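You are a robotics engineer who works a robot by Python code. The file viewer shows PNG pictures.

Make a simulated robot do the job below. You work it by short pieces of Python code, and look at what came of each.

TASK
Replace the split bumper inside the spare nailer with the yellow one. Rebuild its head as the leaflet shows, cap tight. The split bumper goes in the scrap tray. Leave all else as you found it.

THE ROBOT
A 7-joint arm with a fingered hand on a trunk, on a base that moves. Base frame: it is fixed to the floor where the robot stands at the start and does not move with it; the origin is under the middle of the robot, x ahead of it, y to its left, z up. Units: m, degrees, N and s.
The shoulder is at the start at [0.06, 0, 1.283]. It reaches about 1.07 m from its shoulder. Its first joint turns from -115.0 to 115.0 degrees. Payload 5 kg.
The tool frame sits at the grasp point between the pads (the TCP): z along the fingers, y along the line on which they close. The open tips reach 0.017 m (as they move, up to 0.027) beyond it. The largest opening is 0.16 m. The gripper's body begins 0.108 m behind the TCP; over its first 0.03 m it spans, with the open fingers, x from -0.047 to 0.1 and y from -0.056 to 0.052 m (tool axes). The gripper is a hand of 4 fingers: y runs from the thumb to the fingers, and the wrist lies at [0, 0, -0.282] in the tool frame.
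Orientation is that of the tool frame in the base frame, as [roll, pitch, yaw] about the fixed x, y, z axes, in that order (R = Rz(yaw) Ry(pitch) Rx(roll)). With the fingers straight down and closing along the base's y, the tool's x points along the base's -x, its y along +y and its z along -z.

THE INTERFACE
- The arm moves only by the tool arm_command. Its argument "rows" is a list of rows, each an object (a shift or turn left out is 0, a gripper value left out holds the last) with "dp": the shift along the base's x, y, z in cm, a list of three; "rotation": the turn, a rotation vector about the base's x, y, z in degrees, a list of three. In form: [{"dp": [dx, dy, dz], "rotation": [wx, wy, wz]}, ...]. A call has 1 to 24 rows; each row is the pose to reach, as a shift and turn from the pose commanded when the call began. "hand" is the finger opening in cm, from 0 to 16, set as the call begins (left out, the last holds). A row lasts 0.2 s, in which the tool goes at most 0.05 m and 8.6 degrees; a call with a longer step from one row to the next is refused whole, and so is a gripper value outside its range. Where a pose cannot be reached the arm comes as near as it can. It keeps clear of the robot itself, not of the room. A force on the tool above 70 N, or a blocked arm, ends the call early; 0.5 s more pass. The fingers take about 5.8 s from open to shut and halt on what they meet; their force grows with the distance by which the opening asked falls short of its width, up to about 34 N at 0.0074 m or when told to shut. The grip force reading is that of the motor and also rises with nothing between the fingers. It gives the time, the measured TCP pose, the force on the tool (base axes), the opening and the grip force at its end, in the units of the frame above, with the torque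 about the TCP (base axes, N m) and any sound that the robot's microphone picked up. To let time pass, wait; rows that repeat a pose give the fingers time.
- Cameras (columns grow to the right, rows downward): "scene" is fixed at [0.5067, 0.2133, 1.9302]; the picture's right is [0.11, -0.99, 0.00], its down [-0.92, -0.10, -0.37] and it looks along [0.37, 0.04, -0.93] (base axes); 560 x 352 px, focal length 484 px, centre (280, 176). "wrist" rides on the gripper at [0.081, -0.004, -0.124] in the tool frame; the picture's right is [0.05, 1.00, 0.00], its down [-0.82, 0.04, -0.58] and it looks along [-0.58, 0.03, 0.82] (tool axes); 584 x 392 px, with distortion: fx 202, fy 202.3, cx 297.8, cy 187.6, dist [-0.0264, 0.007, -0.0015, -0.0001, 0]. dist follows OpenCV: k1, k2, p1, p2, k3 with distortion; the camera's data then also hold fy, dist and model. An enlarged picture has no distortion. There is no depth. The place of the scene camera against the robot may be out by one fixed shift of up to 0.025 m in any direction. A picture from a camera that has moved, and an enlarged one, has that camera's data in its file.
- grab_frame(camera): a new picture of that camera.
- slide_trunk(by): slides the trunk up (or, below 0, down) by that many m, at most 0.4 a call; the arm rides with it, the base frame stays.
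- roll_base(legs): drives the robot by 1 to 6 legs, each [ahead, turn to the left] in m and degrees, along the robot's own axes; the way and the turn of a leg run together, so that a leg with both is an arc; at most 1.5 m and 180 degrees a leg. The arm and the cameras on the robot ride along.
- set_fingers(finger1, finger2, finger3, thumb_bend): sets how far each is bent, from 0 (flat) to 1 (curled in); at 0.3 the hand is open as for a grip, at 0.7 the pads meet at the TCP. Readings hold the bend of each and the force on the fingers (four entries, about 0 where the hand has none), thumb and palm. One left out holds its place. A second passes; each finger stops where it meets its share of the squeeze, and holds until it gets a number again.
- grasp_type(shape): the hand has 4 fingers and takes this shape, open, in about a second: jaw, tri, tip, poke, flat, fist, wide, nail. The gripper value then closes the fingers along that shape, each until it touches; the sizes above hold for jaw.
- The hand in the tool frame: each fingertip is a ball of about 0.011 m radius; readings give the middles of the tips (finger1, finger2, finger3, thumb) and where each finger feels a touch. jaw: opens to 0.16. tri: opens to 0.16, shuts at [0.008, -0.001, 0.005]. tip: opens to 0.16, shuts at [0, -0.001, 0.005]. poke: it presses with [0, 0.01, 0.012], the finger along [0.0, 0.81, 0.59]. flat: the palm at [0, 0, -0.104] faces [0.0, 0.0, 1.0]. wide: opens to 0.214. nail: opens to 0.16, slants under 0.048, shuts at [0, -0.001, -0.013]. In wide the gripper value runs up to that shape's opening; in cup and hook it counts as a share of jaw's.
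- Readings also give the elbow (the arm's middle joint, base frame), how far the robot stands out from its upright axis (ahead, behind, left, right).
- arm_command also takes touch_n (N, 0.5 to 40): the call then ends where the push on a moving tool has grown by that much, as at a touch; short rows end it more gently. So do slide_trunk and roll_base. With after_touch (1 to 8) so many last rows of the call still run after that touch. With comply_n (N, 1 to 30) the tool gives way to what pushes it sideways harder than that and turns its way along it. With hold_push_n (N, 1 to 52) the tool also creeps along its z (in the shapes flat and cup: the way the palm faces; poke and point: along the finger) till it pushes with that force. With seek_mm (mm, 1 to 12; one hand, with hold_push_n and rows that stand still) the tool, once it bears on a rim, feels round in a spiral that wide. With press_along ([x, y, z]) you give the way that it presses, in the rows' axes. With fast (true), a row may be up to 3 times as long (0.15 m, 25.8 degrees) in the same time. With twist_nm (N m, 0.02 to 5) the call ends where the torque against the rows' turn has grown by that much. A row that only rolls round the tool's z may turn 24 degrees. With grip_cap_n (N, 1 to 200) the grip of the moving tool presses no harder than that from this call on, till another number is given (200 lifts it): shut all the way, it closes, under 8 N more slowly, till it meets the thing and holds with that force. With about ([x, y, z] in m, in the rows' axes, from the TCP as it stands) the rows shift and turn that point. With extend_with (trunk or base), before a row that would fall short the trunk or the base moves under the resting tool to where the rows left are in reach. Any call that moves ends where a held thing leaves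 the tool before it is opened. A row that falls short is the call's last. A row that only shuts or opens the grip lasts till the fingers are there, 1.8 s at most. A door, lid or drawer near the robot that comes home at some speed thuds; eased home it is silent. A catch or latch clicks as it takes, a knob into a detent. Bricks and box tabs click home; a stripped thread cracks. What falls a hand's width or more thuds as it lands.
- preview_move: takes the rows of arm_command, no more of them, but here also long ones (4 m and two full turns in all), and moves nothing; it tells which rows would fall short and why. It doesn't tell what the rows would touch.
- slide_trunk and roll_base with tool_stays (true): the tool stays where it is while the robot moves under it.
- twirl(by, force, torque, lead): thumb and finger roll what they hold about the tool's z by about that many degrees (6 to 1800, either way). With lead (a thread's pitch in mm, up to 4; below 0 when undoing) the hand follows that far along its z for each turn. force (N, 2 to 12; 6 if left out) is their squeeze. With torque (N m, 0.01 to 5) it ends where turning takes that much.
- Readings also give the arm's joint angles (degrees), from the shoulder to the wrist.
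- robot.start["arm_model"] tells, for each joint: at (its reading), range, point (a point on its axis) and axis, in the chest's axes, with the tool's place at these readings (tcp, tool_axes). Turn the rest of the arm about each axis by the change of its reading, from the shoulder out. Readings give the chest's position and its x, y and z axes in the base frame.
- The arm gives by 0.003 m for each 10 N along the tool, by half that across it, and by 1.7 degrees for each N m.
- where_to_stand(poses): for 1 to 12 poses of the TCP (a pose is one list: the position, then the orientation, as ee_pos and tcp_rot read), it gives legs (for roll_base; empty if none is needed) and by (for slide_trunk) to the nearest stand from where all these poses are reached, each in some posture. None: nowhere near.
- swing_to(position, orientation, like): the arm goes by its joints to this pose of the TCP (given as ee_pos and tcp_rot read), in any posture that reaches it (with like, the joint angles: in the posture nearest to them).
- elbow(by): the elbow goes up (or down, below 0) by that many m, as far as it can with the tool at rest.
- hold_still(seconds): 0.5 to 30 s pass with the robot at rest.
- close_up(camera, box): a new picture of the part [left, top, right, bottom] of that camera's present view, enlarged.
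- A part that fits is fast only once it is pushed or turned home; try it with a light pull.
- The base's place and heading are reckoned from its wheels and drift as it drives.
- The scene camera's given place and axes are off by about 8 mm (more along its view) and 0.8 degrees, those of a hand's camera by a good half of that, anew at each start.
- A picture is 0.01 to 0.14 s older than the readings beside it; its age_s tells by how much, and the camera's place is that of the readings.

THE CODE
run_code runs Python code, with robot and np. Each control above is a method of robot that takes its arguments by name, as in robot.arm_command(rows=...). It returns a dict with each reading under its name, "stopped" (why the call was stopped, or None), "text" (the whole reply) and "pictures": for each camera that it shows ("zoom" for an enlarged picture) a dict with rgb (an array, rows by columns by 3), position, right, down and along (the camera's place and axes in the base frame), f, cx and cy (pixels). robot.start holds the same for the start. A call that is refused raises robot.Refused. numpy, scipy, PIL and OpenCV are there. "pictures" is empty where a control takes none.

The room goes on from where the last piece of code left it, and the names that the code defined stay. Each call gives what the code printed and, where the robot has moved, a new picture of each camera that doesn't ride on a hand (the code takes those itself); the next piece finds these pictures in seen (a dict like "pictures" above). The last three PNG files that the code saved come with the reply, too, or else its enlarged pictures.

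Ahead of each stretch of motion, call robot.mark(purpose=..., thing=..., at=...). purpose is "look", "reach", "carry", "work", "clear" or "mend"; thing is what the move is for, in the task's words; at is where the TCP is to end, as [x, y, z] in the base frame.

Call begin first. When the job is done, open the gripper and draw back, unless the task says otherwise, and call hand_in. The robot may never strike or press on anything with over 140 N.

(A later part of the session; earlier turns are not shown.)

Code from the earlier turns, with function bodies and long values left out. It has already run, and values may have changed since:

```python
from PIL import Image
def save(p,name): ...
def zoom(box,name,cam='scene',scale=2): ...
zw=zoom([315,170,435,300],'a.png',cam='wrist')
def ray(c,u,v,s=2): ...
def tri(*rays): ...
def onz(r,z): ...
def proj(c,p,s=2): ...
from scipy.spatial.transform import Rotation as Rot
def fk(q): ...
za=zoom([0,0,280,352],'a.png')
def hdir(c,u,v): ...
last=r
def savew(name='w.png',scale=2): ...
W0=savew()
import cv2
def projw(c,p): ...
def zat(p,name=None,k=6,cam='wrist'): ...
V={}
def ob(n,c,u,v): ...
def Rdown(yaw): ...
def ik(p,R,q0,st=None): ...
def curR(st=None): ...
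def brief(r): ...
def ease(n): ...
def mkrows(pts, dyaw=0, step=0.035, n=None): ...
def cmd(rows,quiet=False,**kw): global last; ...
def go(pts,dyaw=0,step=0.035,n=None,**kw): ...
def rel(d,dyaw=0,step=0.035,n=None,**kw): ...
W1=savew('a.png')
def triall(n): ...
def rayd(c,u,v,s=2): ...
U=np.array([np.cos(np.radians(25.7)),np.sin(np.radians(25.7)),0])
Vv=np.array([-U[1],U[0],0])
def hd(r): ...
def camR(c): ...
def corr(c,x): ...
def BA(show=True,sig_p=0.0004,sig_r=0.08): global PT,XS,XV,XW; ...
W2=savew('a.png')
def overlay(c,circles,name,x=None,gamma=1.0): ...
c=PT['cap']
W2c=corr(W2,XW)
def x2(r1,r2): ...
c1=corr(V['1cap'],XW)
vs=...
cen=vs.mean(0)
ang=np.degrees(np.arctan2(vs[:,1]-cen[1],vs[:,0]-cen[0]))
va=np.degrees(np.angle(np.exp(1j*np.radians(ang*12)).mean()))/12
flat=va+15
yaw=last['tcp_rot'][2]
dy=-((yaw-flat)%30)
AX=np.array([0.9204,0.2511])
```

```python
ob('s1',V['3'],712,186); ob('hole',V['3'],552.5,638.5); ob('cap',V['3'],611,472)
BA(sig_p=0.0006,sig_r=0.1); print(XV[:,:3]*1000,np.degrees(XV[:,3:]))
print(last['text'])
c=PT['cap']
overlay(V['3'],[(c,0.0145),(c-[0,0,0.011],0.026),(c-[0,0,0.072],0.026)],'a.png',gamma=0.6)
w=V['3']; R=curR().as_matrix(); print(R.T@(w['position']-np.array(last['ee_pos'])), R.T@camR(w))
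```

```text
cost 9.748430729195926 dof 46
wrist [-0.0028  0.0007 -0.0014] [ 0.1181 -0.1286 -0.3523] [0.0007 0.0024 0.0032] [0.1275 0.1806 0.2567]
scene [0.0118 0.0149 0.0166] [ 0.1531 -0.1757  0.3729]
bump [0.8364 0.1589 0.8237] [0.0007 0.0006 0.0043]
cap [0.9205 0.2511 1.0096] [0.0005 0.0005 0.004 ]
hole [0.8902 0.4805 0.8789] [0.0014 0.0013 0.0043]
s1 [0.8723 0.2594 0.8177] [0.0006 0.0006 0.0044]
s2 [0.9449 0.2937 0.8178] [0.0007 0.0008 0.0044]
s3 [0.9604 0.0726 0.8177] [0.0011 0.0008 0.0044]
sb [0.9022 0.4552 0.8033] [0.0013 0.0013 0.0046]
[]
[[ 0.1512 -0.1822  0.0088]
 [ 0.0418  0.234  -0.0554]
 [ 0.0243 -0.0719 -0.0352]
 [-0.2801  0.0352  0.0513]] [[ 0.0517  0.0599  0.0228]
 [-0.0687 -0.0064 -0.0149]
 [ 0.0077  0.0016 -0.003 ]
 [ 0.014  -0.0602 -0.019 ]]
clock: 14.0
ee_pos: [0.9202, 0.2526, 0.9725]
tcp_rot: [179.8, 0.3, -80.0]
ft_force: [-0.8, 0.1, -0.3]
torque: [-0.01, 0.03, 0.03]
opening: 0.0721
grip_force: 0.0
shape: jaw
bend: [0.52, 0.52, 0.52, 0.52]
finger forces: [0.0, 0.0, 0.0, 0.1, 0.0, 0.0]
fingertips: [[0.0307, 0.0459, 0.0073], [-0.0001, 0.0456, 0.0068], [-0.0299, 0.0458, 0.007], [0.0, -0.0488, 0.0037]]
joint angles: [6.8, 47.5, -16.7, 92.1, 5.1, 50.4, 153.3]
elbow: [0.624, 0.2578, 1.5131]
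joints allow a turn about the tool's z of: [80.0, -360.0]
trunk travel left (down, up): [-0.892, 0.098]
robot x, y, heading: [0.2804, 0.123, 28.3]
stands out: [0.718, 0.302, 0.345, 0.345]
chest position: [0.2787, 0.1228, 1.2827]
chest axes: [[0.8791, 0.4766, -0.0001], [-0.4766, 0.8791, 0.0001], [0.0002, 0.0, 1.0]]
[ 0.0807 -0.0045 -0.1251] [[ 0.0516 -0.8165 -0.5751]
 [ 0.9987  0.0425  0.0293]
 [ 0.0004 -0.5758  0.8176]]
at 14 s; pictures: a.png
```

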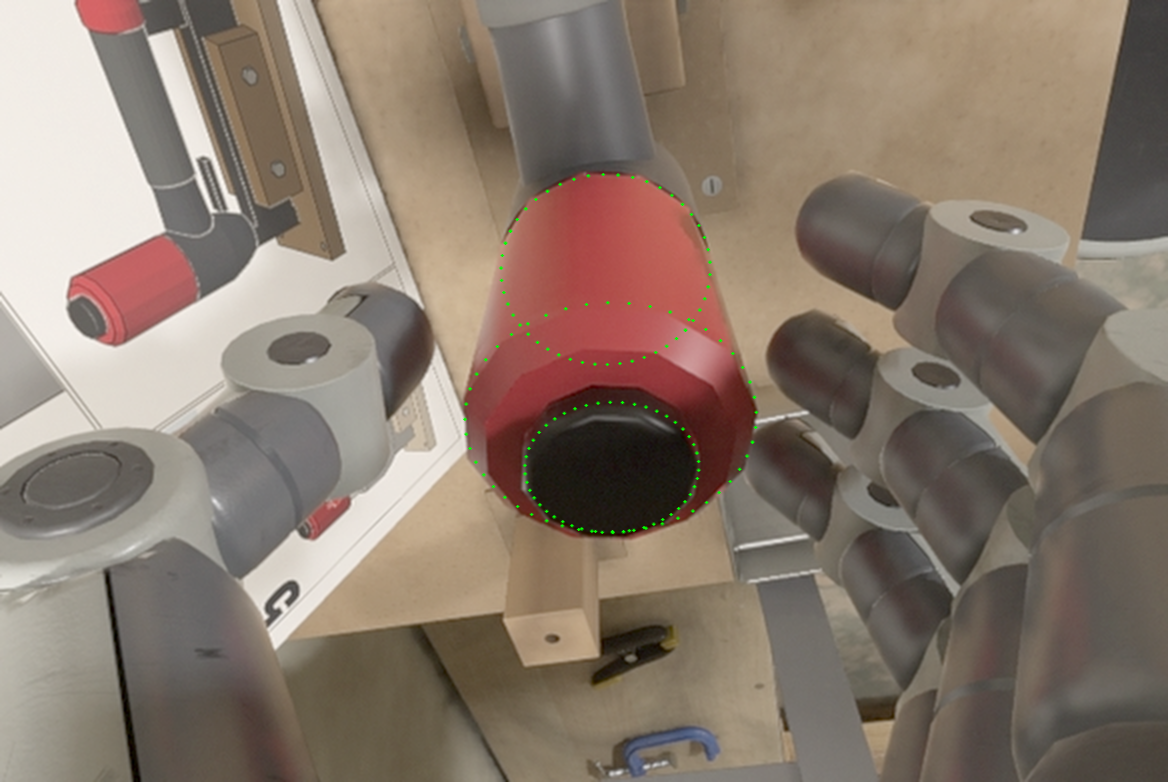

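```python
LOG=[]
def log():
    w=robot.grab_frame(camera='wrist')['pictures']['wrist']; R=curR().as_matrix()
    LOG.append((R.T@(w['position']-np.array(last['ee_pos'])), R.T@camR(w))); return w
log()
for w,p,e in ((W0,[0.8036,0.1337,1.2549],[179.9,0,-151.6]),(W1,[0.885,0.2095,1.1499],[-179.9,0.3,80.4]),(W2,[0.9211,0.251,1.0515],[179.9,0,-57.4]),(zw,[0.4643,-0.2407,1.2545],[180,0.1,-180])):
    R=Rot.from_euler('xyz',e,degrees=True).as_matrix(); LOG.append((R.T@(w['position']-np.array(p)),R.T@camR(w)))
for l in LOG: print(l[0],Rot.from_matrix(l[1]).as_euler('xyz',degrees=True))
def tcpcam(show=True):
    w=log(); t=np.mean([l[0] for l in LOG],0); Rc=Rot.from_matrix([l[1] for l in LOG]).mean().as_matrix()
    R=camR(w)@Rc.T; p=w['position']-R@t
    if show: print('tcp by camera',p,Rot.from_matrix(R).as_euler('xyz',degrees=True).round(2))
    return p,Rot.from_matrix(R)
row={'dp':[0.03,-0.12,0.1]}
cmd([row]*10,hand=0)
tcpcam()
z=zat([0.922,0.252,0.985],'a.png',k=1.8)
```

```text
[ 0.0807 -0.0045 -0.1251] [-35.1559  -0.0256  87.0412]
[ 0.0809 -0.0041 -0.1257] [-35.2893  -0.1291  86.9828]
[ 0.0833 -0.0053 -0.1238] [-35.2179   0.0406  87.0077]
[ 0.08   -0.0048 -0.1238] [-35.4253   0.0252  86.9994]
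[ 0.0802 -0.0031 -0.1246] [-35.1996  -0.054   87.0367]
stopped: None
{'clock': 16.5, 'ee_pos': [0.9202, 0.2509, 0.9738], 'tcp_rot': [179.9, 0.2, -79.8], 'ft_force': [-0.5, -0.7, 0.0], 'torque': [0.02, 0.04, 0.02], 'opening': 0.0353, 'grip_force': 0.1, 'shape': 'jaw', 'finger forces': [0.9, 0.0, 2.6, 0.0, 1.3, 0.0], 'fingertips': [[0.0312, 0.019, 0.0078], [0.0006, 0.0365, 0.0061], [-0.0303, 0.014, 0.0064], [-0.0007, -0.0371, 0.0038]], 'joint angles': [6.9, 47.3, -16.7, 92.2, 5.0, 50.5, 153.0], 'elbow': [0.6234, 0.2525, 1.5176]}
  >> mean force: [-0.18, -0.11, 0.18]
  >> touch: [[0.0222, 0.0137, 0.0071], -, [-0.0229, 0.0096, 0.0065], [0.0005, -0.0266, 0.0039]]
  >> joints allow a turn about the tool's z of: [80.0, -360.0]
tcp by camera [0.9202 0.2518 0.9748] [179.89   0.27 -79.94]
at 16 s; pictures: scene, a.png
```

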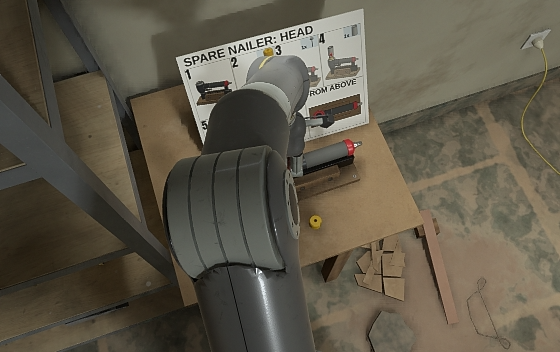

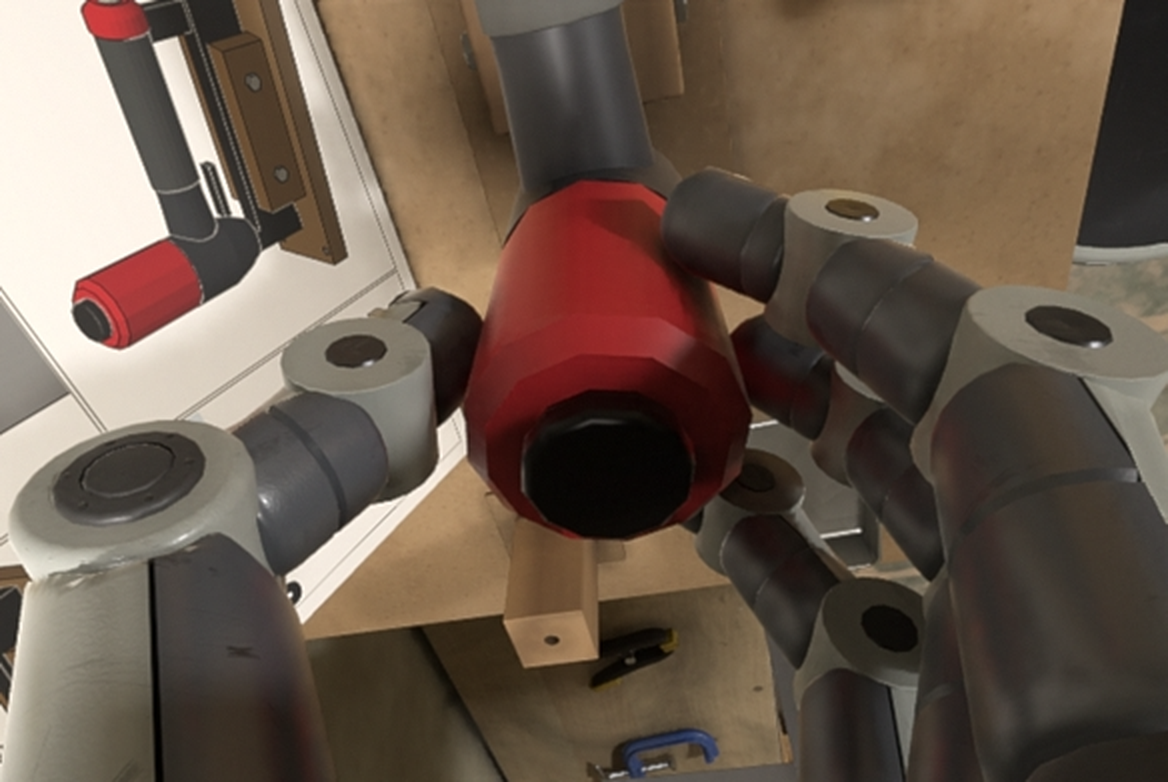

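```python
robot.mark(purpose='work',thing='cap (unscrew)',at=[0.9204,0.2511,0.977])
r=cmd([{'dp':[0,0,0]}]*3)
if r['grip_force']>15:
    rel([0,0,0.0003],dyaw=45)
    tcpcam()
z=zat([0.922,0.252,0.985],'a.png',k=1.8)
```

```text
stopped: None
{'clock': 18.3, 'ee_pos': [0.9212, 0.252, 0.9739], 'tcp_rot': [179.5, 0.2, -79.7], 'ft_force': [0.2, 0.6, 0.0], 'torque': [-0.04, 0.1, 0.0], 'opening': 0.034, 'grip_force': 23.9, 'shape': 'jaw', 'finger forces': [8.3, 7.0, 9.2, 0.0, 23.0, 0.0], 'fingertips': [[0.0303, 0.0167, 0.0059], [-0.0009, 0.0334, 0.0058], [-0.0302, 0.0114, 0.0069], [0.0004, -0.035, 0.0038]], 'joint angles': [6.8, 47.4, -16.8, 92.0, 4.8, 50.9, 153.0], 'elbow': [0.6245, 0.2528, 1.5176]}
  >> mean force: [-0.34, 0.32, -0.02]
  >> touch: [[0.0229, 0.013, 0.0059], [-0.0002, 0.0254, 0.0059], [-0.0232, 0.0078, 0.0062], [0.0005, -0.0246, 0.004]]
  >> joints allow a turn about the tool's z of: [80.0, -360.0]
stopped: None
{'clock': 20.1, 'ee_pos': [0.9186, 0.2506, 0.9746], 'tcp_rot': [179.6, 0.3, -34.6], 'ft_force': [-3.1, 0.7, -3.4], 'torque': [-0.13, 0.09, -0.06], 'opening': 0.0334, 'grip_force': 33.9, 'shape': 'jaw', 'finger forces': [10.7, 9.8, 13.7, 0.1, 29.6, 0.2], 'fingertips': [[0.0303, 0.0167, 0.0059], [-0.0009, 0.0334, 0.0058], [-0.0302, 0.0114, 0.0069], [-0.0001, -0.0335, 0.0039]], 'joint angles': [14.7, 46.3, -5.8, 92.0, -6.9, 49.5, 116.8], 'elbow': [0.6318, 0.2168, 1.524]}
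  >> touch: [[0.0244, 0.013, 0.0059], [-0.0003, 0.0259, 0.0055], [-0.0242, 0.0078, 0.0077], [-0.0002, -0.0252, 0.0043]]
  >> joints allow a turn about the tool's z of: [130.0, -320.0]
tcp by camera [0.9204 0.2512 0.9742] [179.56   0.26 -34.44]
at 20 s; pictures: scene, a.png
```

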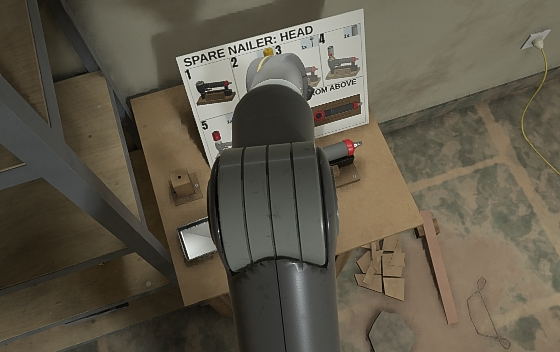

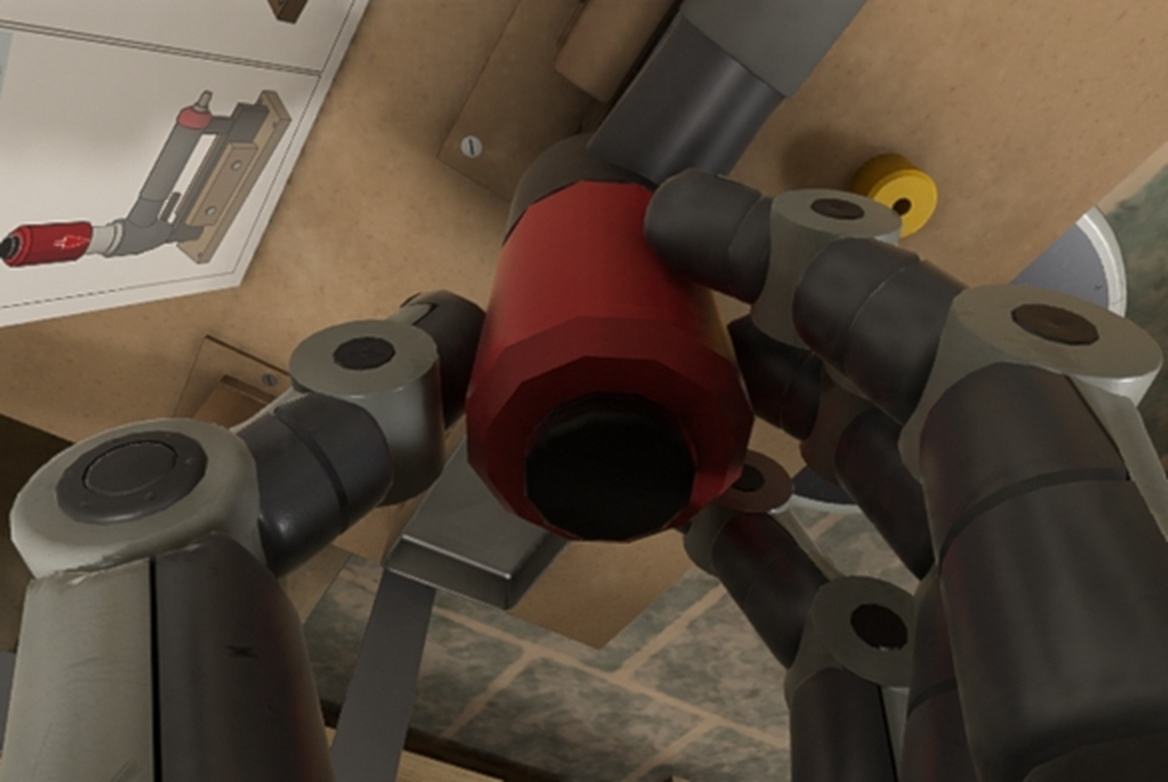

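```python
ob('s2',z,471.5,146.5); ob('sb',z,269.5,380.5)
rel([0,0,0.001],dyaw=135,n=20,twist_nm=1.0)
tcpcam()
z=zat([0.922,0.252,0.96],'a.png',k=1.8)
```

```text
stopped: None
{'clock': 24.4, 'ee_pos': [0.9213, 0.2494, 0.9748], 'tcp_rot': [179.9, 0.2, 100.5], 'ft_force': [-4.2, -1.7, -3.1], 'torque': [0.01, -0.08, -0.02], 'opening': 0.0335, 'grip_force': 33.5, 'shape': 'jaw', 'finger forces': [10.7, 10.5, 12.5, 0.0, 32.8, 0.0], 'fingertips': [[0.0303, 0.0164, 0.0058], [0.0003, 0.033, 0.0056], [-0.0299, 0.0119, 0.0059], [0.0004, -0.0353, 0.0034]], 'joint angles': [35.9, 48.4, 23.6, 92.6, -39.3, 51.5, 3.7], 'elbow': [0.6437, 0.1272, 1.5129]}
  >> touch: [[0.0239, 0.0122, 0.0054], [0.0005, 0.025, 0.0057], [-0.0239, 0.0078, 0.0065], [0.0005, -0.0256, 0.0039]]
  >> joints allow a turn about the tool's z of: [260.0, -190.0]
tcp by camera [0.9213 0.2497 0.9763] [179.76   0.29 100.47]
at 24 s; pictures: scene, a.png
```

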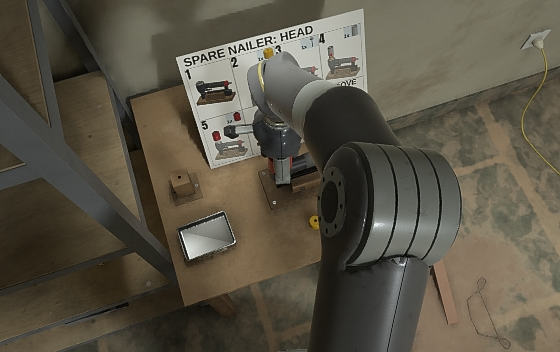

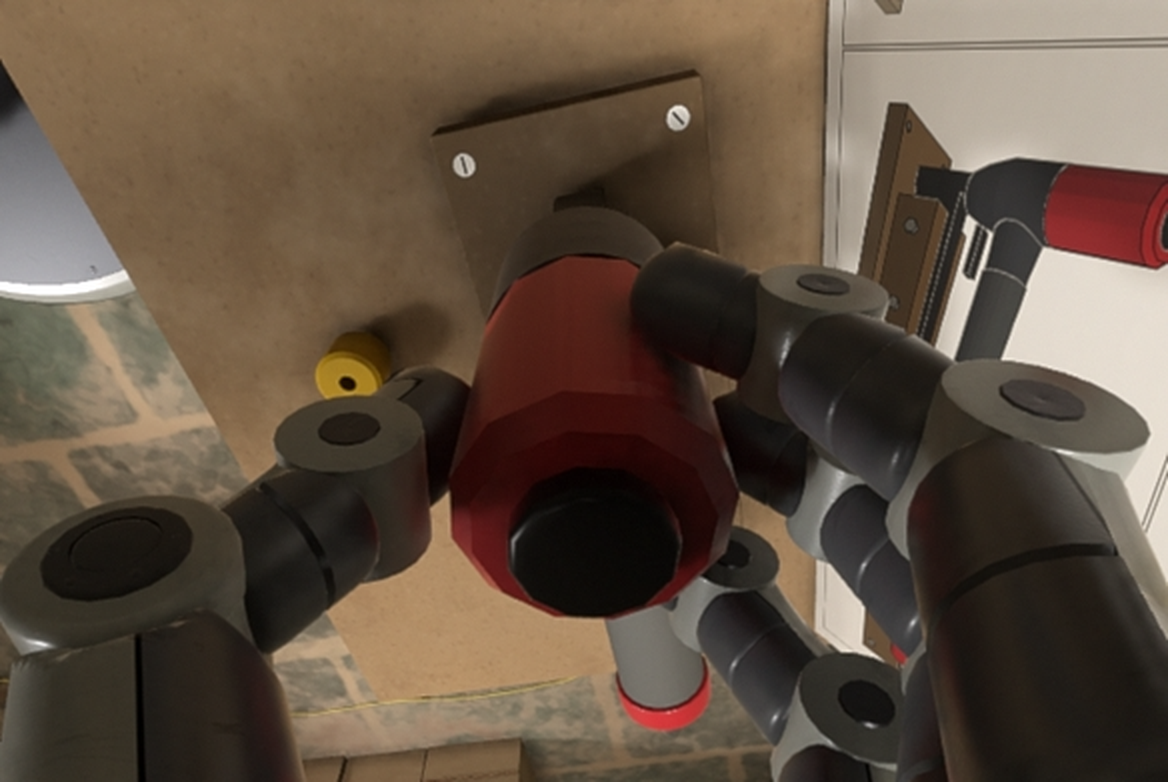

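```python
ob('s1',z,464,164.5); ob('s2',z,678.5,117.5); ob('bump',z,347.5,383)
rel([-0.0005,0,0.0013],dyaw=165,n=22,twist_nm=1.0)
tcpcam()
z=zat([0.922,0.252,0.96],'a.png',k=1.8)
```

```text
stopped: None
{'clock': 29.0, 'ee_pos': [0.921, 0.2505, 0.9757], 'tcp_rot': [179.8, 0.0, -95.0], 'ft_force': [0.2, 1.1, -3.8], 'torque': [-0.01, 0.05, -0.03], 'opening': 0.0335, 'grip_force': 33.9, 'shape': 'jaw', 'finger forces': [11.2, 11.1, 13.1, 0.0, 30.1, 0.0], 'fingertips': [[0.0303, 0.0164, 0.0058], [0.0002, 0.0338, 0.007], [-0.0299, 0.0119, 0.0059], [0.0004, -0.0353, 0.0034]], 'joint angles': [51.2, 57.3, 47.4, 92.1, -66.9, 63.3, -149.5], 'elbow': [0.6594, 0.0471, 1.4698]}
  >> touch: [[0.0242, 0.0123, 0.0059], [-0.0001, 0.0256, 0.005], [-0.0239, 0.0079, 0.0063], [-0.0002, -0.0252, 0.0044]]
  >> joints allow a turn about the tool's z of: [360.0, -20.0]
tcp by camera [0.9208 0.2507 0.976 ] [179.68  -0.09 -94.96]
at 29 s; pictures: scene, a.png
```

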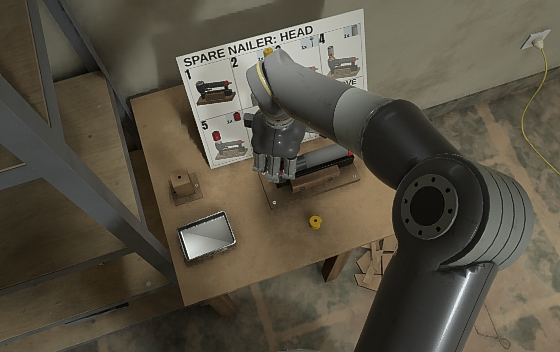

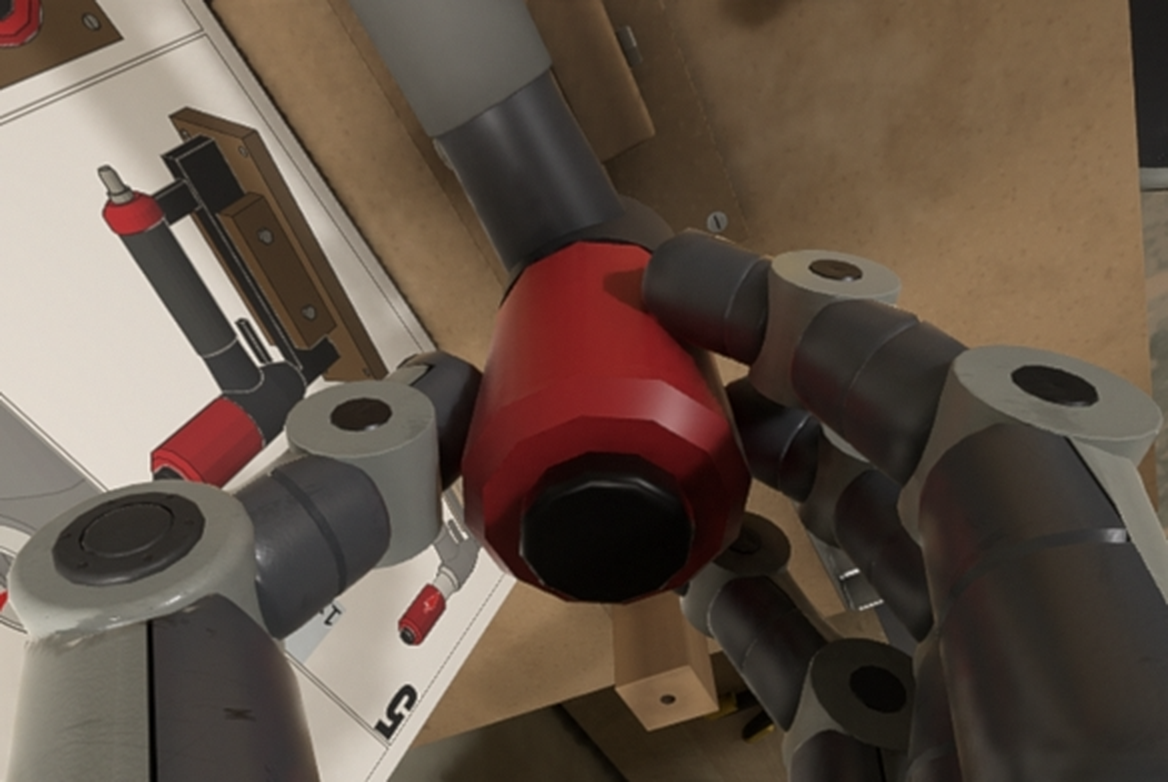

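```python
ob('s1',z,716,221.5); ob('hole',z,667.5,699)
rel([0,0,0.008],n=5,touch_n=6)
tcpcam()
z=zat([0.922,0.252,0.96],'a.png',k=1.8)
```

```text
stopped: stopped in row 3: the force on the tool changed by as much as was asked; the commanded pose now lies on the row's line, as far along as the tool got
{'clock': 30.1, 'ee_pos': [0.921, 0.2504, 0.9756], 'tcp_rot': [179.9, 0.1, -95.0], 'ft_force': [1.3, 0.4, -0.1], 'torque': [-0.01, 0.09, 0.0], 'opening': 0.0334, 'grip_force': 33.9, 'shape': 'jaw', 'finger forces': [10.8, 10.7, 13.1, 0.0, 30.7, 0.0], 'fingertips': [[0.0303, 0.0164, 0.0058], [0.0002, 0.0338, 0.007], [-0.0299, 0.0119, 0.0059], [0.0004, -0.0353, 0.0034]], 'joint angles': [51.2, 57.2, 47.3, 92.3, -66.9, 63.0, -149.2], 'elbow': [0.6554, 0.0465, 1.4683]}
  >> touch: [[0.0237, 0.0124, 0.0055], [0.0002, 0.0259, 0.0048], [-0.0239, 0.0082, 0.0068], [-0.0003, -0.025, 0.0046]]
  >> joints allow a turn about the tool's z of: [360.0, -20.0]
  >> stopped in row 3: the force on the tool changed by as much as was asked; the commanded pose now lies on the row's line, as far along as the tool got
tcp by camera [0.9214 0.2522 0.9759] [179.91   0.   -95.06]
at 30 s; pictures: scene, a.png
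```

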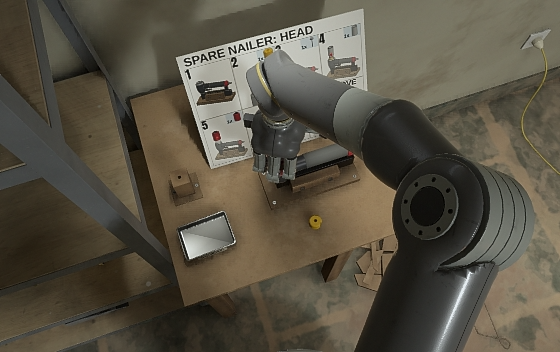

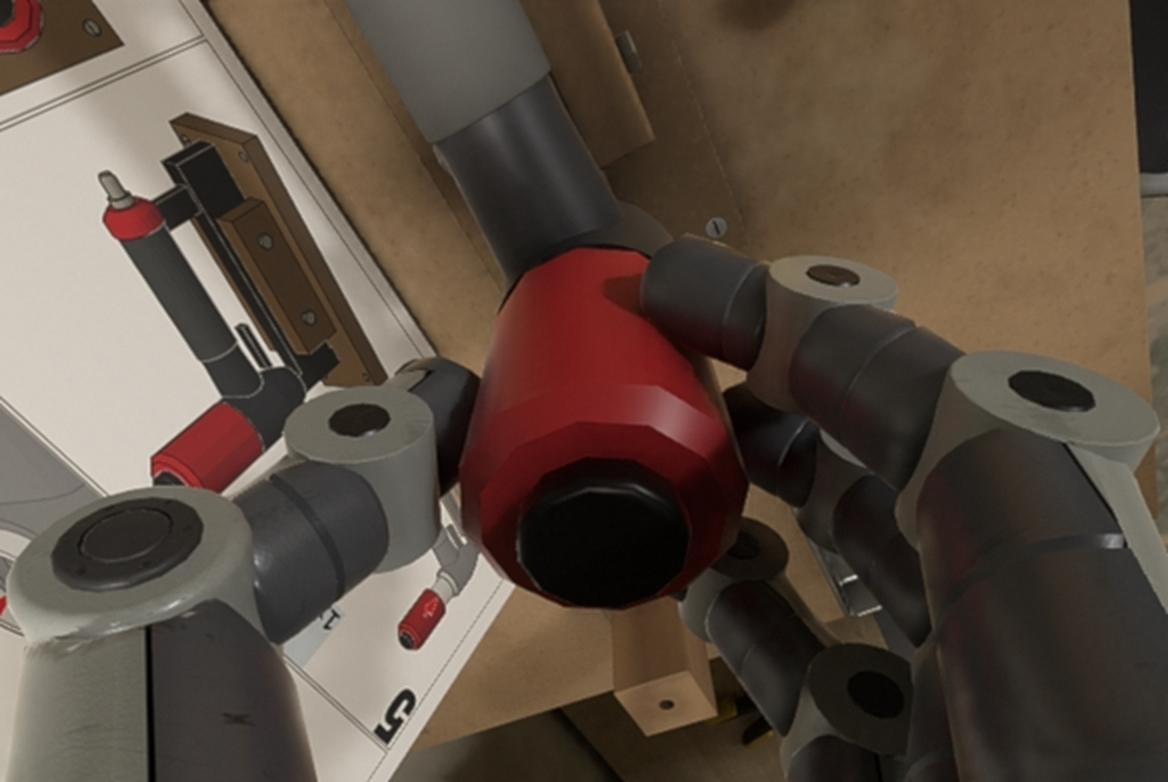

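```python
def spin(deg,d=(0,0,0),per=18,**kw):
    n=int(min(24,max(2,np.ceil(abs(deg)/per))))
    zt=np.array([0,0,1.0])
    rows=[{'dp':[float(x*100*e) for x in d],'rotation':[float(x) for x in zt*deg*e]} for e in ease(n)]
    return cmd(rows,**kw)
STILL={'dp':[0,0,0]}
cmd([STILL],hand=7,quiet=True); print(last['opening'],last['fingertips'],last['clock'])
if last['opening']<0.06: cmd([STILL],quiet=True); print(last['opening'])
spin(-210,d=(-0.0003,0,0))
tcpcam()
z=zat([0.922,0.252,0.96],'a.png',k=1.8)
```

```text
0.0704 [[0.0295, 0.0464, 0.0072], [0.0002, 0.0459, 0.0068], [-0.0303, 0.0464, 0.0065], [0.0005, -0.0481, 0.0045]] 31.6
stopped: None
{'clock': 34.5, 'ee_pos': [0.9208, 0.2495, 0.9769], 'tcp_rot': [-179.8, 0.1, 55.2], 'ft_force': [0.4, -0.5, 0.5], 'torque': [-0.03, -0.02, -0.02], 'opening': 0.0704, 'grip_force': 0.0, 'shape': 'jaw', 'finger forces': [0.1, 0.0, 0.0, 0.0, 0.0, 0.1], 'fingertips': [[0.0295, 0.0464, 0.0072], [0.0002, 0.0459, 0.0068], [-0.0303, 0.0464, 0.0065], [0.0005, -0.0481, 0.0045]], 'joint angles': [29.5, 46.7, 14.6, 92.2, -28.7, 50.4, 42.0], 'elbow': [0.6417, 0.1553, 1.5194]}
  >> joints allow a turn about the tool's z of: [220.0, -230.0]
tcp by camera [0.9218 0.2508 0.9777] [-179.67    0.09   55.16]
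at 34 s; pictures: scene, a.png
```

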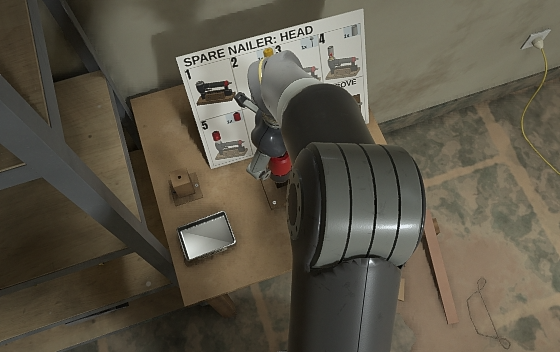

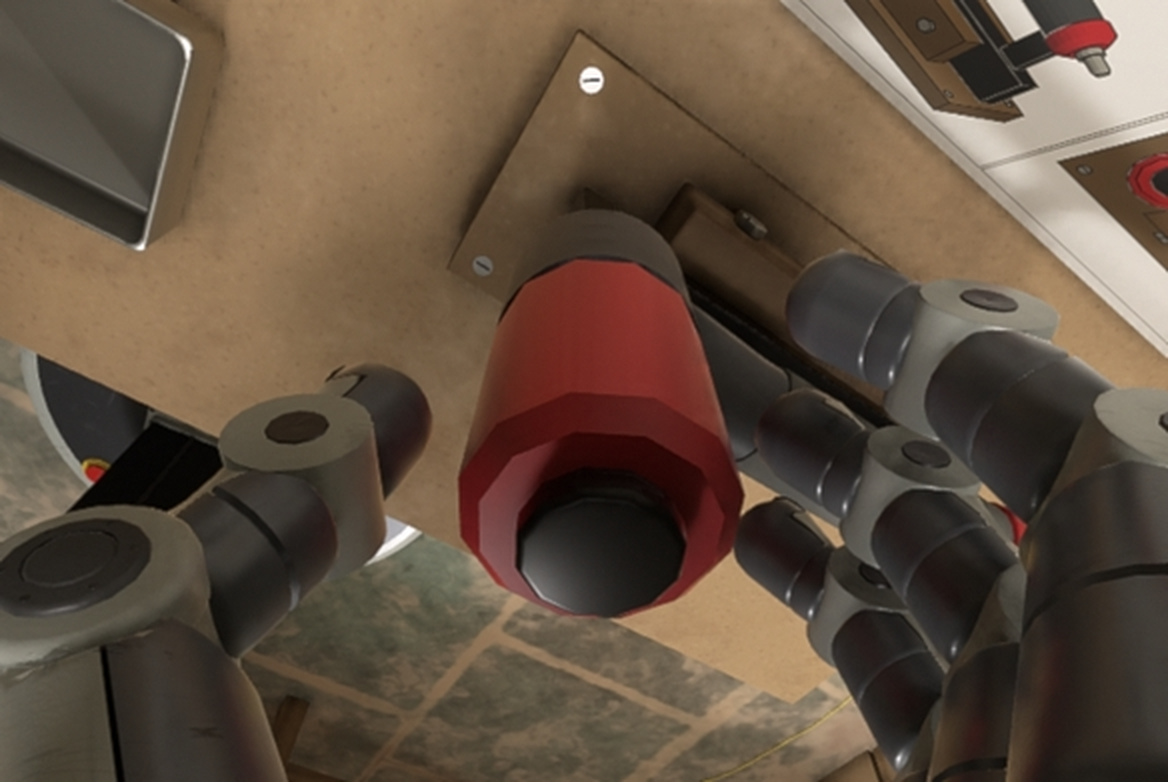

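```python
ob('s1',z,483,266); ob('s2',z,591.5,80.5)
def shut(minf=20,maxn=4,**kw):
    for i in range(maxn):
        r=cmd([STILL],hand=0,quiet=True,**kw); print('  ',r['clock'],r['opening'],r['grip_force'],r['finger forces'])
        if r['grip_force']>=minf: break
    brief(r); return r
shut()
spin(105,d=(-0.0004,0.0003,0.002),per=12)
tcpcam()
z=zat([0.922,0.252,0.96],'a.png',k=1.8)
```

```text
37.7 0.0331 23.7 [6.7, 9.1, 10.5, 0.1, 24.6, 0.0]
stopped: None
{'clock': 37.7, 'ee_pos': [0.9202, 0.2491, 0.9769], 'tcp_rot': [-179.9, 0.1, 55.3], 'ft_force': [-0.5, -1.1, -0.2], 'torque': [-0.06, -0.1, 0.02], 'opening': 0.0331, 'grip_force': 23.7, 'shape': 'jaw', 'finger forces': [6.7, 9.1, 10.5, 0.1, 24.6, 0.0], 'fingertips': [[0.0299, 0.0157, 0.0061], [0.0, 0.0339, 0.0063], [-0.03, 0.0126, 0.007], [0.0005, -0.0352, 0.0037]], 'joint angles': [29.5, 46.8, 14.5, 92.3, -28.8, 50.2, 42.1], 'elbow': [0.6417, 0.1553, 1.5194]}
  >> mean force: [0.31, -0.48, 0.28]
  >> touch: [[0.0234, 0.0108, 0.0061], [0.0, 0.0254, 0.0056], [-0.0238, 0.0104, 0.0073], [0.0003, -0.0261, 0.0039]]
  >> joints allow a turn about the tool's z of: [220.0, -230.0]
stopped: None
{'clock': 39.9, 'ee_pos': [0.9196, 0.2495, 0.976], 'tcp_rot': [179.9, 0.1, 160.4], 'ft_force': [2.0, -2.6, -2.6], 'torque': [0.07, -0.1, -0.07], 'opening': 0.0326, 'grip_force': 33.8, 'shape': 'jaw', 'finger forces': [8.7, 10.7, 13.7, 0.1, 32.5, 0.1], 'fingertips': [[0.0298, 0.016, 0.0055], [0.0001, 0.0338, 0.0057], [-0.03, 0.0126, 0.007], [0.0005, -0.0352, 0.0037]], 'joint angles': [42.6, 50.9, 33.4, 92.5, -50.2, 55.4, -51.0], 'elbow': [0.6505, 0.0959, 1.4996]}
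  >> touch: [[0.024, 0.011, 0.0057], [0.0, 0.0249, 0.0061], [-0.0246, 0.0087, 0.0074], [0.0002, -0.0263, 0.0041]]
  >> joints allow a turn about the tool's z of: [320.0, -130.0]
tcp by camera [0.921  0.2506 0.9767] [-180.      0.09  160.54]
at 40 s; pictures: scene, a.png
```

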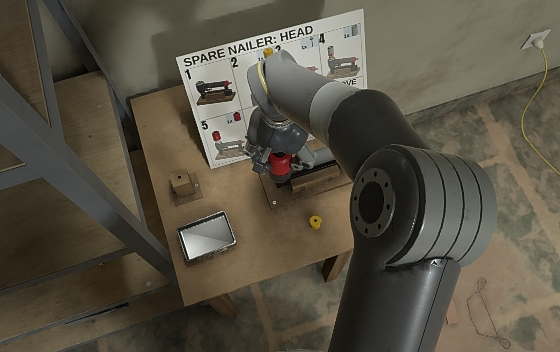

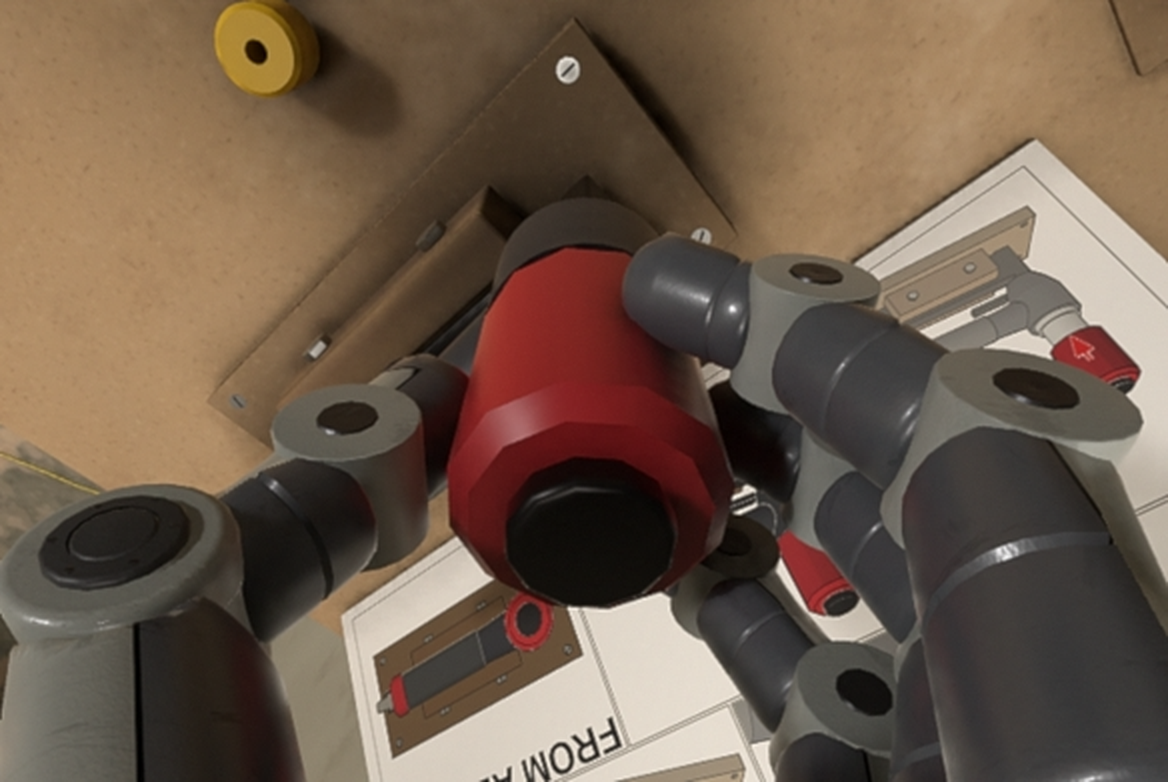

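```python
ob('s1',z,568,69.5); ob('bump',z,256,51.5); ob('s3',z,237.5,402)
spin(105,d=(0,0,0.001),per=12)
tcpcam()
rel([0,0,0.010],n=5,touch_n=6)
tcpcam()
z=zat([0.922,0.252,0.96],'a.png',k=1.8)
```

```text
stopped: None
{'clock': 42.0, 'ee_pos': [0.9199, 0.2506, 0.9771], 'tcp_rot': [179.7, 0.2, -94.8], 'ft_force': [3.1, 0.5, -2.8], 'torque': [0.04, 0.03, -0.02], 'opening': 0.0323, 'grip_force': 33.3, 'shape': 'jaw', 'finger forces': [9.3, 11.0, 13.1, 0.0, 33.4, 0.0], 'fingertips': [[0.0298, 0.016, 0.0055], [0.0001, 0.0338, 0.0057], [-0.03, 0.0126, 0.007], [0.0005, -0.0352, 0.0037]], 'joint angles': [51.2, 56.9, 47.0, 92.3, -66.1, 62.9, -149.9], 'elbow': [0.6557, 0.0478, 1.4732]}
  >> touch: [[0.0242, 0.0112, 0.0059], [-0.0003, 0.0249, 0.0065], [-0.0244, 0.0095, 0.0071], [0.0002, -0.0265, 0.0048]]
  >> joints allow a turn about the tool's z of: [360.0, -20.0]
tcp by camera [0.9208 0.2495 0.9771] [179.69   0.23 -94.87]
stopped: stopped in row 3: the force on the tool changed by as much as was asked; the commanded pose now lies on the row's line, as far along as the tool got
{'clock': 43.1, 'ee_pos': [0.9199, 0.2506, 0.9771], 'tcp_rot': [179.7, 0.2, -95.1], 'ft_force': [2.5, 0.8, -1.7], 'torque': [0.02, -0.01, 0.05], 'opening': 0.0323, 'grip_force': 34.5, 'shape': 'jaw', 'finger forces': [9.7, 10.7, 12.5, 0.1, 33.7, 0.0], 'fingertips': [[0.0298, 0.016, 0.0055], [0.0001, 0.0338, 0.0057], [-0.03, 0.0126, 0.007], [0.0005, -0.0352, 0.0037]], 'joint angles': [51.1, 56.9, 46.9, 92.3, -66.0, 62.8, -149.7], 'elbow': [0.6557, 0.0478, 1.4732]}
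  >> touch: [[0.0235, 0.0116, 0.0056], [-0.0005, 0.0256, 0.0069], [-0.0237, 0.0085, 0.0072], [0.0002, -0.0263, 0.0041]]
  >> joints allow a turn about the tool's z of: [360.0, -20.0]
  >> stopped in row 3: the force on the tool changed by as much as was asked; the commanded pose now lies on the row's line, as far along as the tool got
tcp by camera [0.9215 0.2506 0.9766] [179.63   0.21 -95.16]
at 43 s; pictures: scene, a.png
```

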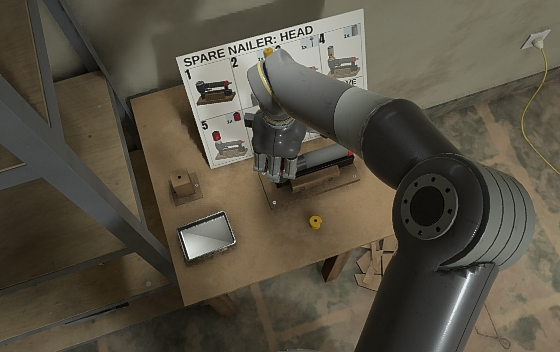

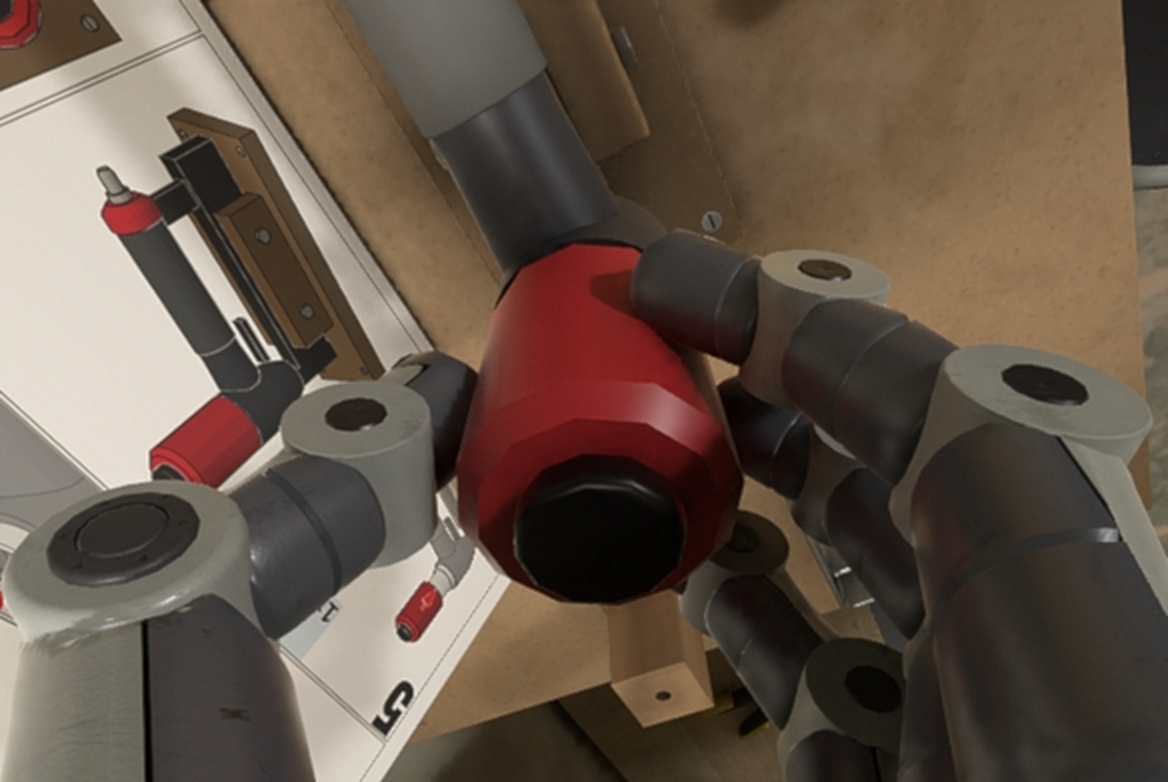

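```python
ob('s1',z,711,221); ob('hole',z,663,695.5)
BA(sig_p=0.0007,sig_r=0.08)
zg=zat([0.921,0.235,0.94],None,k=6)
overlay(zg,[],'a.png',gamma=0.55)
overlay(zg,[([*PT['cap'][:2],0.9376],0.026)],'b.png',gamma=0.55)
zz=zat([0.921+0.012,0.251+0.012,0.94],'c.png',k=6,cam='scene')
```

```text
cost 18.86300336814104 dof 74
wrist [-0.0023  0.0003 -0.0017] [ 0.0695 -0.2288 -0.1559] [0.0006 0.0023 0.0032] [0.1131 0.1664 0.2306]
scene [0.0099 0.0152 0.0179] [ 0.2015 -0.0402  0.5542]
bump [0.8366 0.1586 0.825 ] [0.0006 0.0005 0.0041]
cap [0.9208 0.2505 1.0099] [0.0003 0.0004 0.004 ]
hole [0.8914 0.4794 0.8798] [0.0012 0.0009 0.0041]
s1 [0.8728 0.2589 0.8188] [0.0003 0.0004 0.0041]
s2 [0.9454 0.2928 0.8189] [0.0004 0.0004 0.0041]
s3 [0.96   0.072  0.8189] [0.0009 0.0006 0.0041]
sb [0.9032 0.4539 0.8047] [0.0011 0.001  0.0043]
[]
at 43 s; pictures: a.png, b.png, c.png
```

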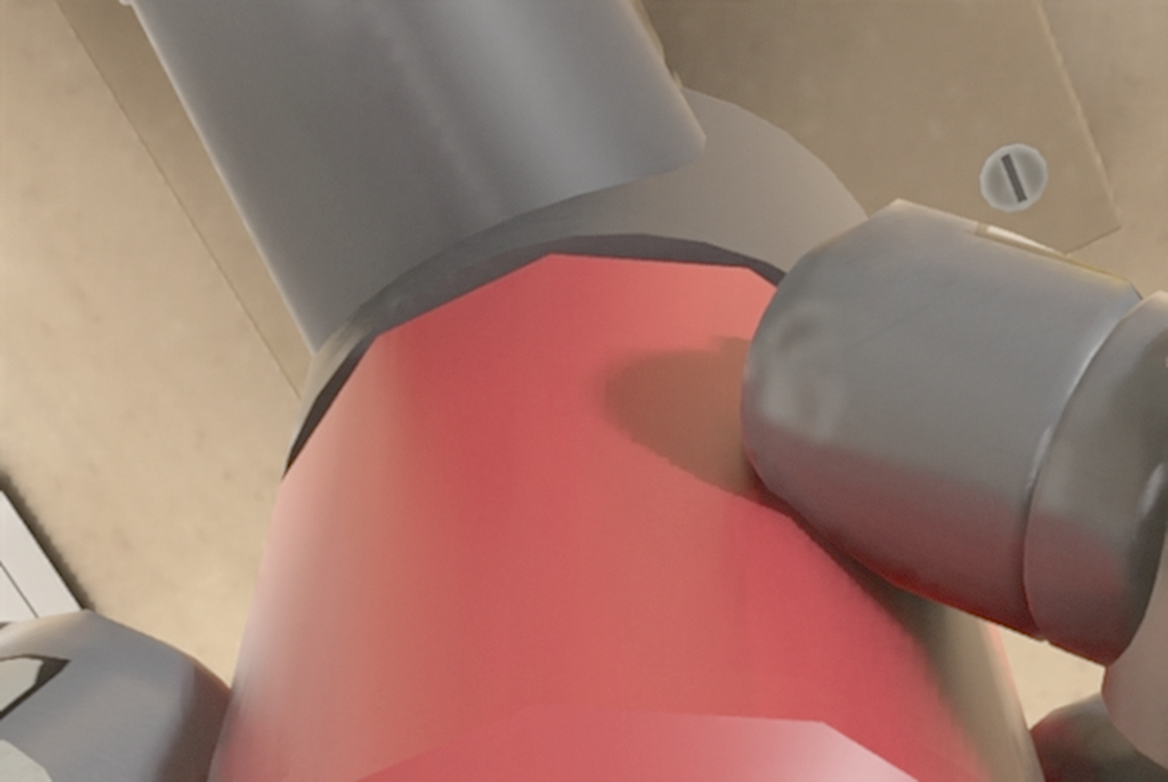

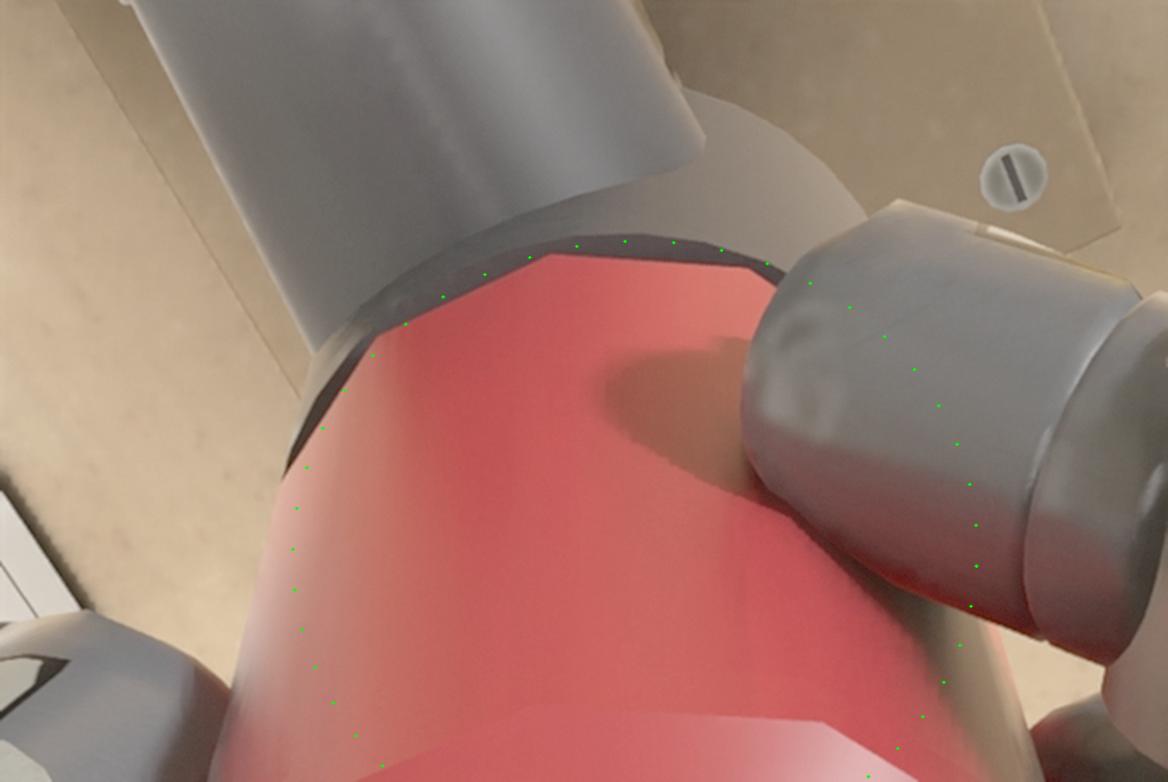

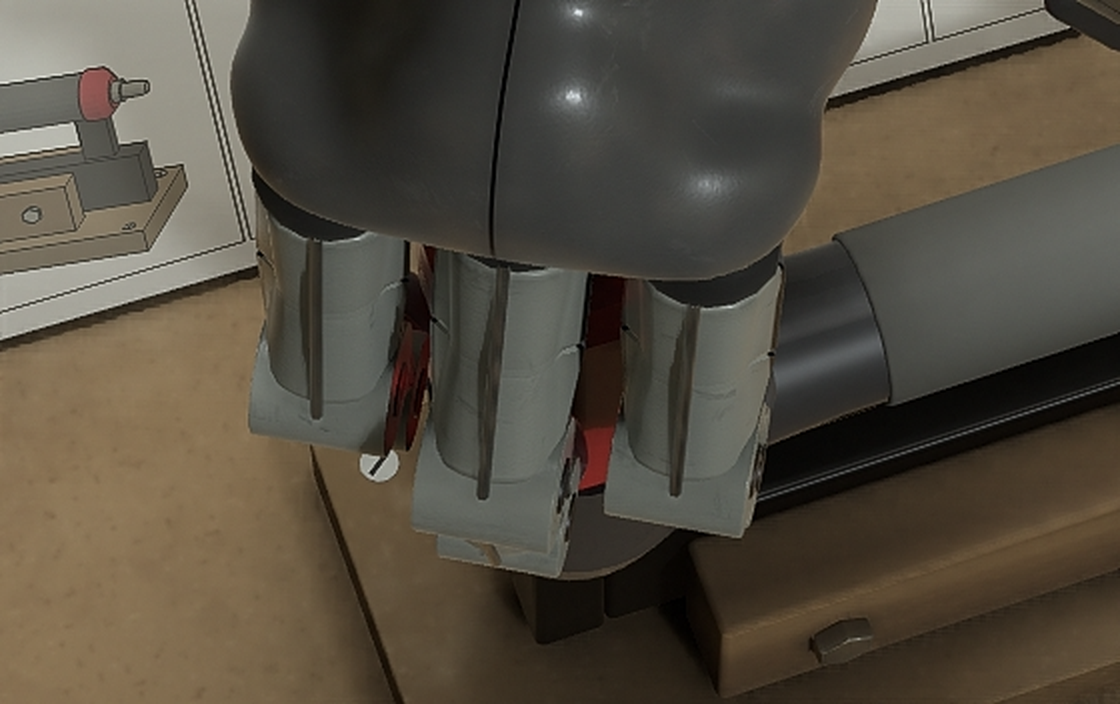

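```python
cmd([STILL],hand=7,quiet=True); print(last['opening'])
spin(-300,d=(0.0002,0.0003,0),quiet=True); tcpcam()
shut()
spin(180,per=13,hold_push_n=4,press_along=[0,0,1])
tcpcam()
z=zat([0.922,0.252,0.96],'a.png',k=1.8)
```

```text
0.0713
tcp by camera [0.921  0.2504 0.9769] [-179.93    0.26  -34.98]
   51.4 0.0333 23.6 [7.1, 7.3, 9.0, 0.1, 22.4, 0.1]
stopped: None
{'clock': 51.4, 'ee_pos': [0.9204, 0.2515, 0.9771], 'tcp_rot': [179.8, 0.3, -34.7], 'ft_force': [-0.7, 0.3, -0.1], 'torque': [-0.02, 0.05, -0.03], 'opening': 0.0333, 'grip_force': 23.6, 'shape': 'jaw', 'finger forces': [7.1, 7.3, 9.0, 0.1, 22.4, 0.1], 'fingertips': [[0.0305, 0.0176, 0.0063], [-0.0003, 0.0338, 0.0058], [-0.0302, 0.0136, 0.0062], [-0.0007, -0.0345, 0.005]], 'joint angles': [13.6, 46.1, -7.3, 92.1, -5.2, 49.6, 115.6], 'elbow': [0.6305, 0.2247, 1.5226]}
  >> mean force: [-0.38, -0.36, 0.1]
  >> touch: [[0.022, 0.0134, 0.007], [-0.0001, 0.0252, 0.0062], [-0.0228, 0.0087, 0.0073], [-0.0002, -0.0256, 0.0047]]
  >> joints allow a turn about the tool's z of: [130.0, -320.0]
stopped: None
{'clock': 54.7, 'ee_pos': [0.9215, 0.2493, 0.9787], 'tcp_rot': [179.9, 0.1, 145.3], 'ft_force': [-1.2, -3.8, -4.8], 'torque': [0.04, -0.04, -0.01], 'opening': 0.0329, 'grip_force': 34.1, 'shape': 'jaw', 'finger forces': [10.2, 9.8, 12.0, 0.0, 33.6, 0.0], 'fingertips': [[0.0305, 0.0176, 0.0063], [-0.0003, 0.0338, 0.0058], [-0.0302, 0.0136, 0.0062], [-0.0007, -0.0345, 0.005]], 'joint angles': [39.0, 49.1, 27.9, 92.7, -43.8, 53.0, -39.0], 'elbow': [0.6463, 0.1146, 1.5108]}
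  >> touch: [[0.0242, 0.0119, 0.0057], [0.0002, 0.0255, 0.006], [-0.0241, 0.0093, 0.0071], [-0.0003, -0.0247, 0.0045]]
  >> joints allow a turn about the tool's z of: [310.0, -140.0]
tcp by camera [0.9209 0.2498 0.9779] [179.83   0.15 145.28]
at 55 s; pictures: scene, a.png
```

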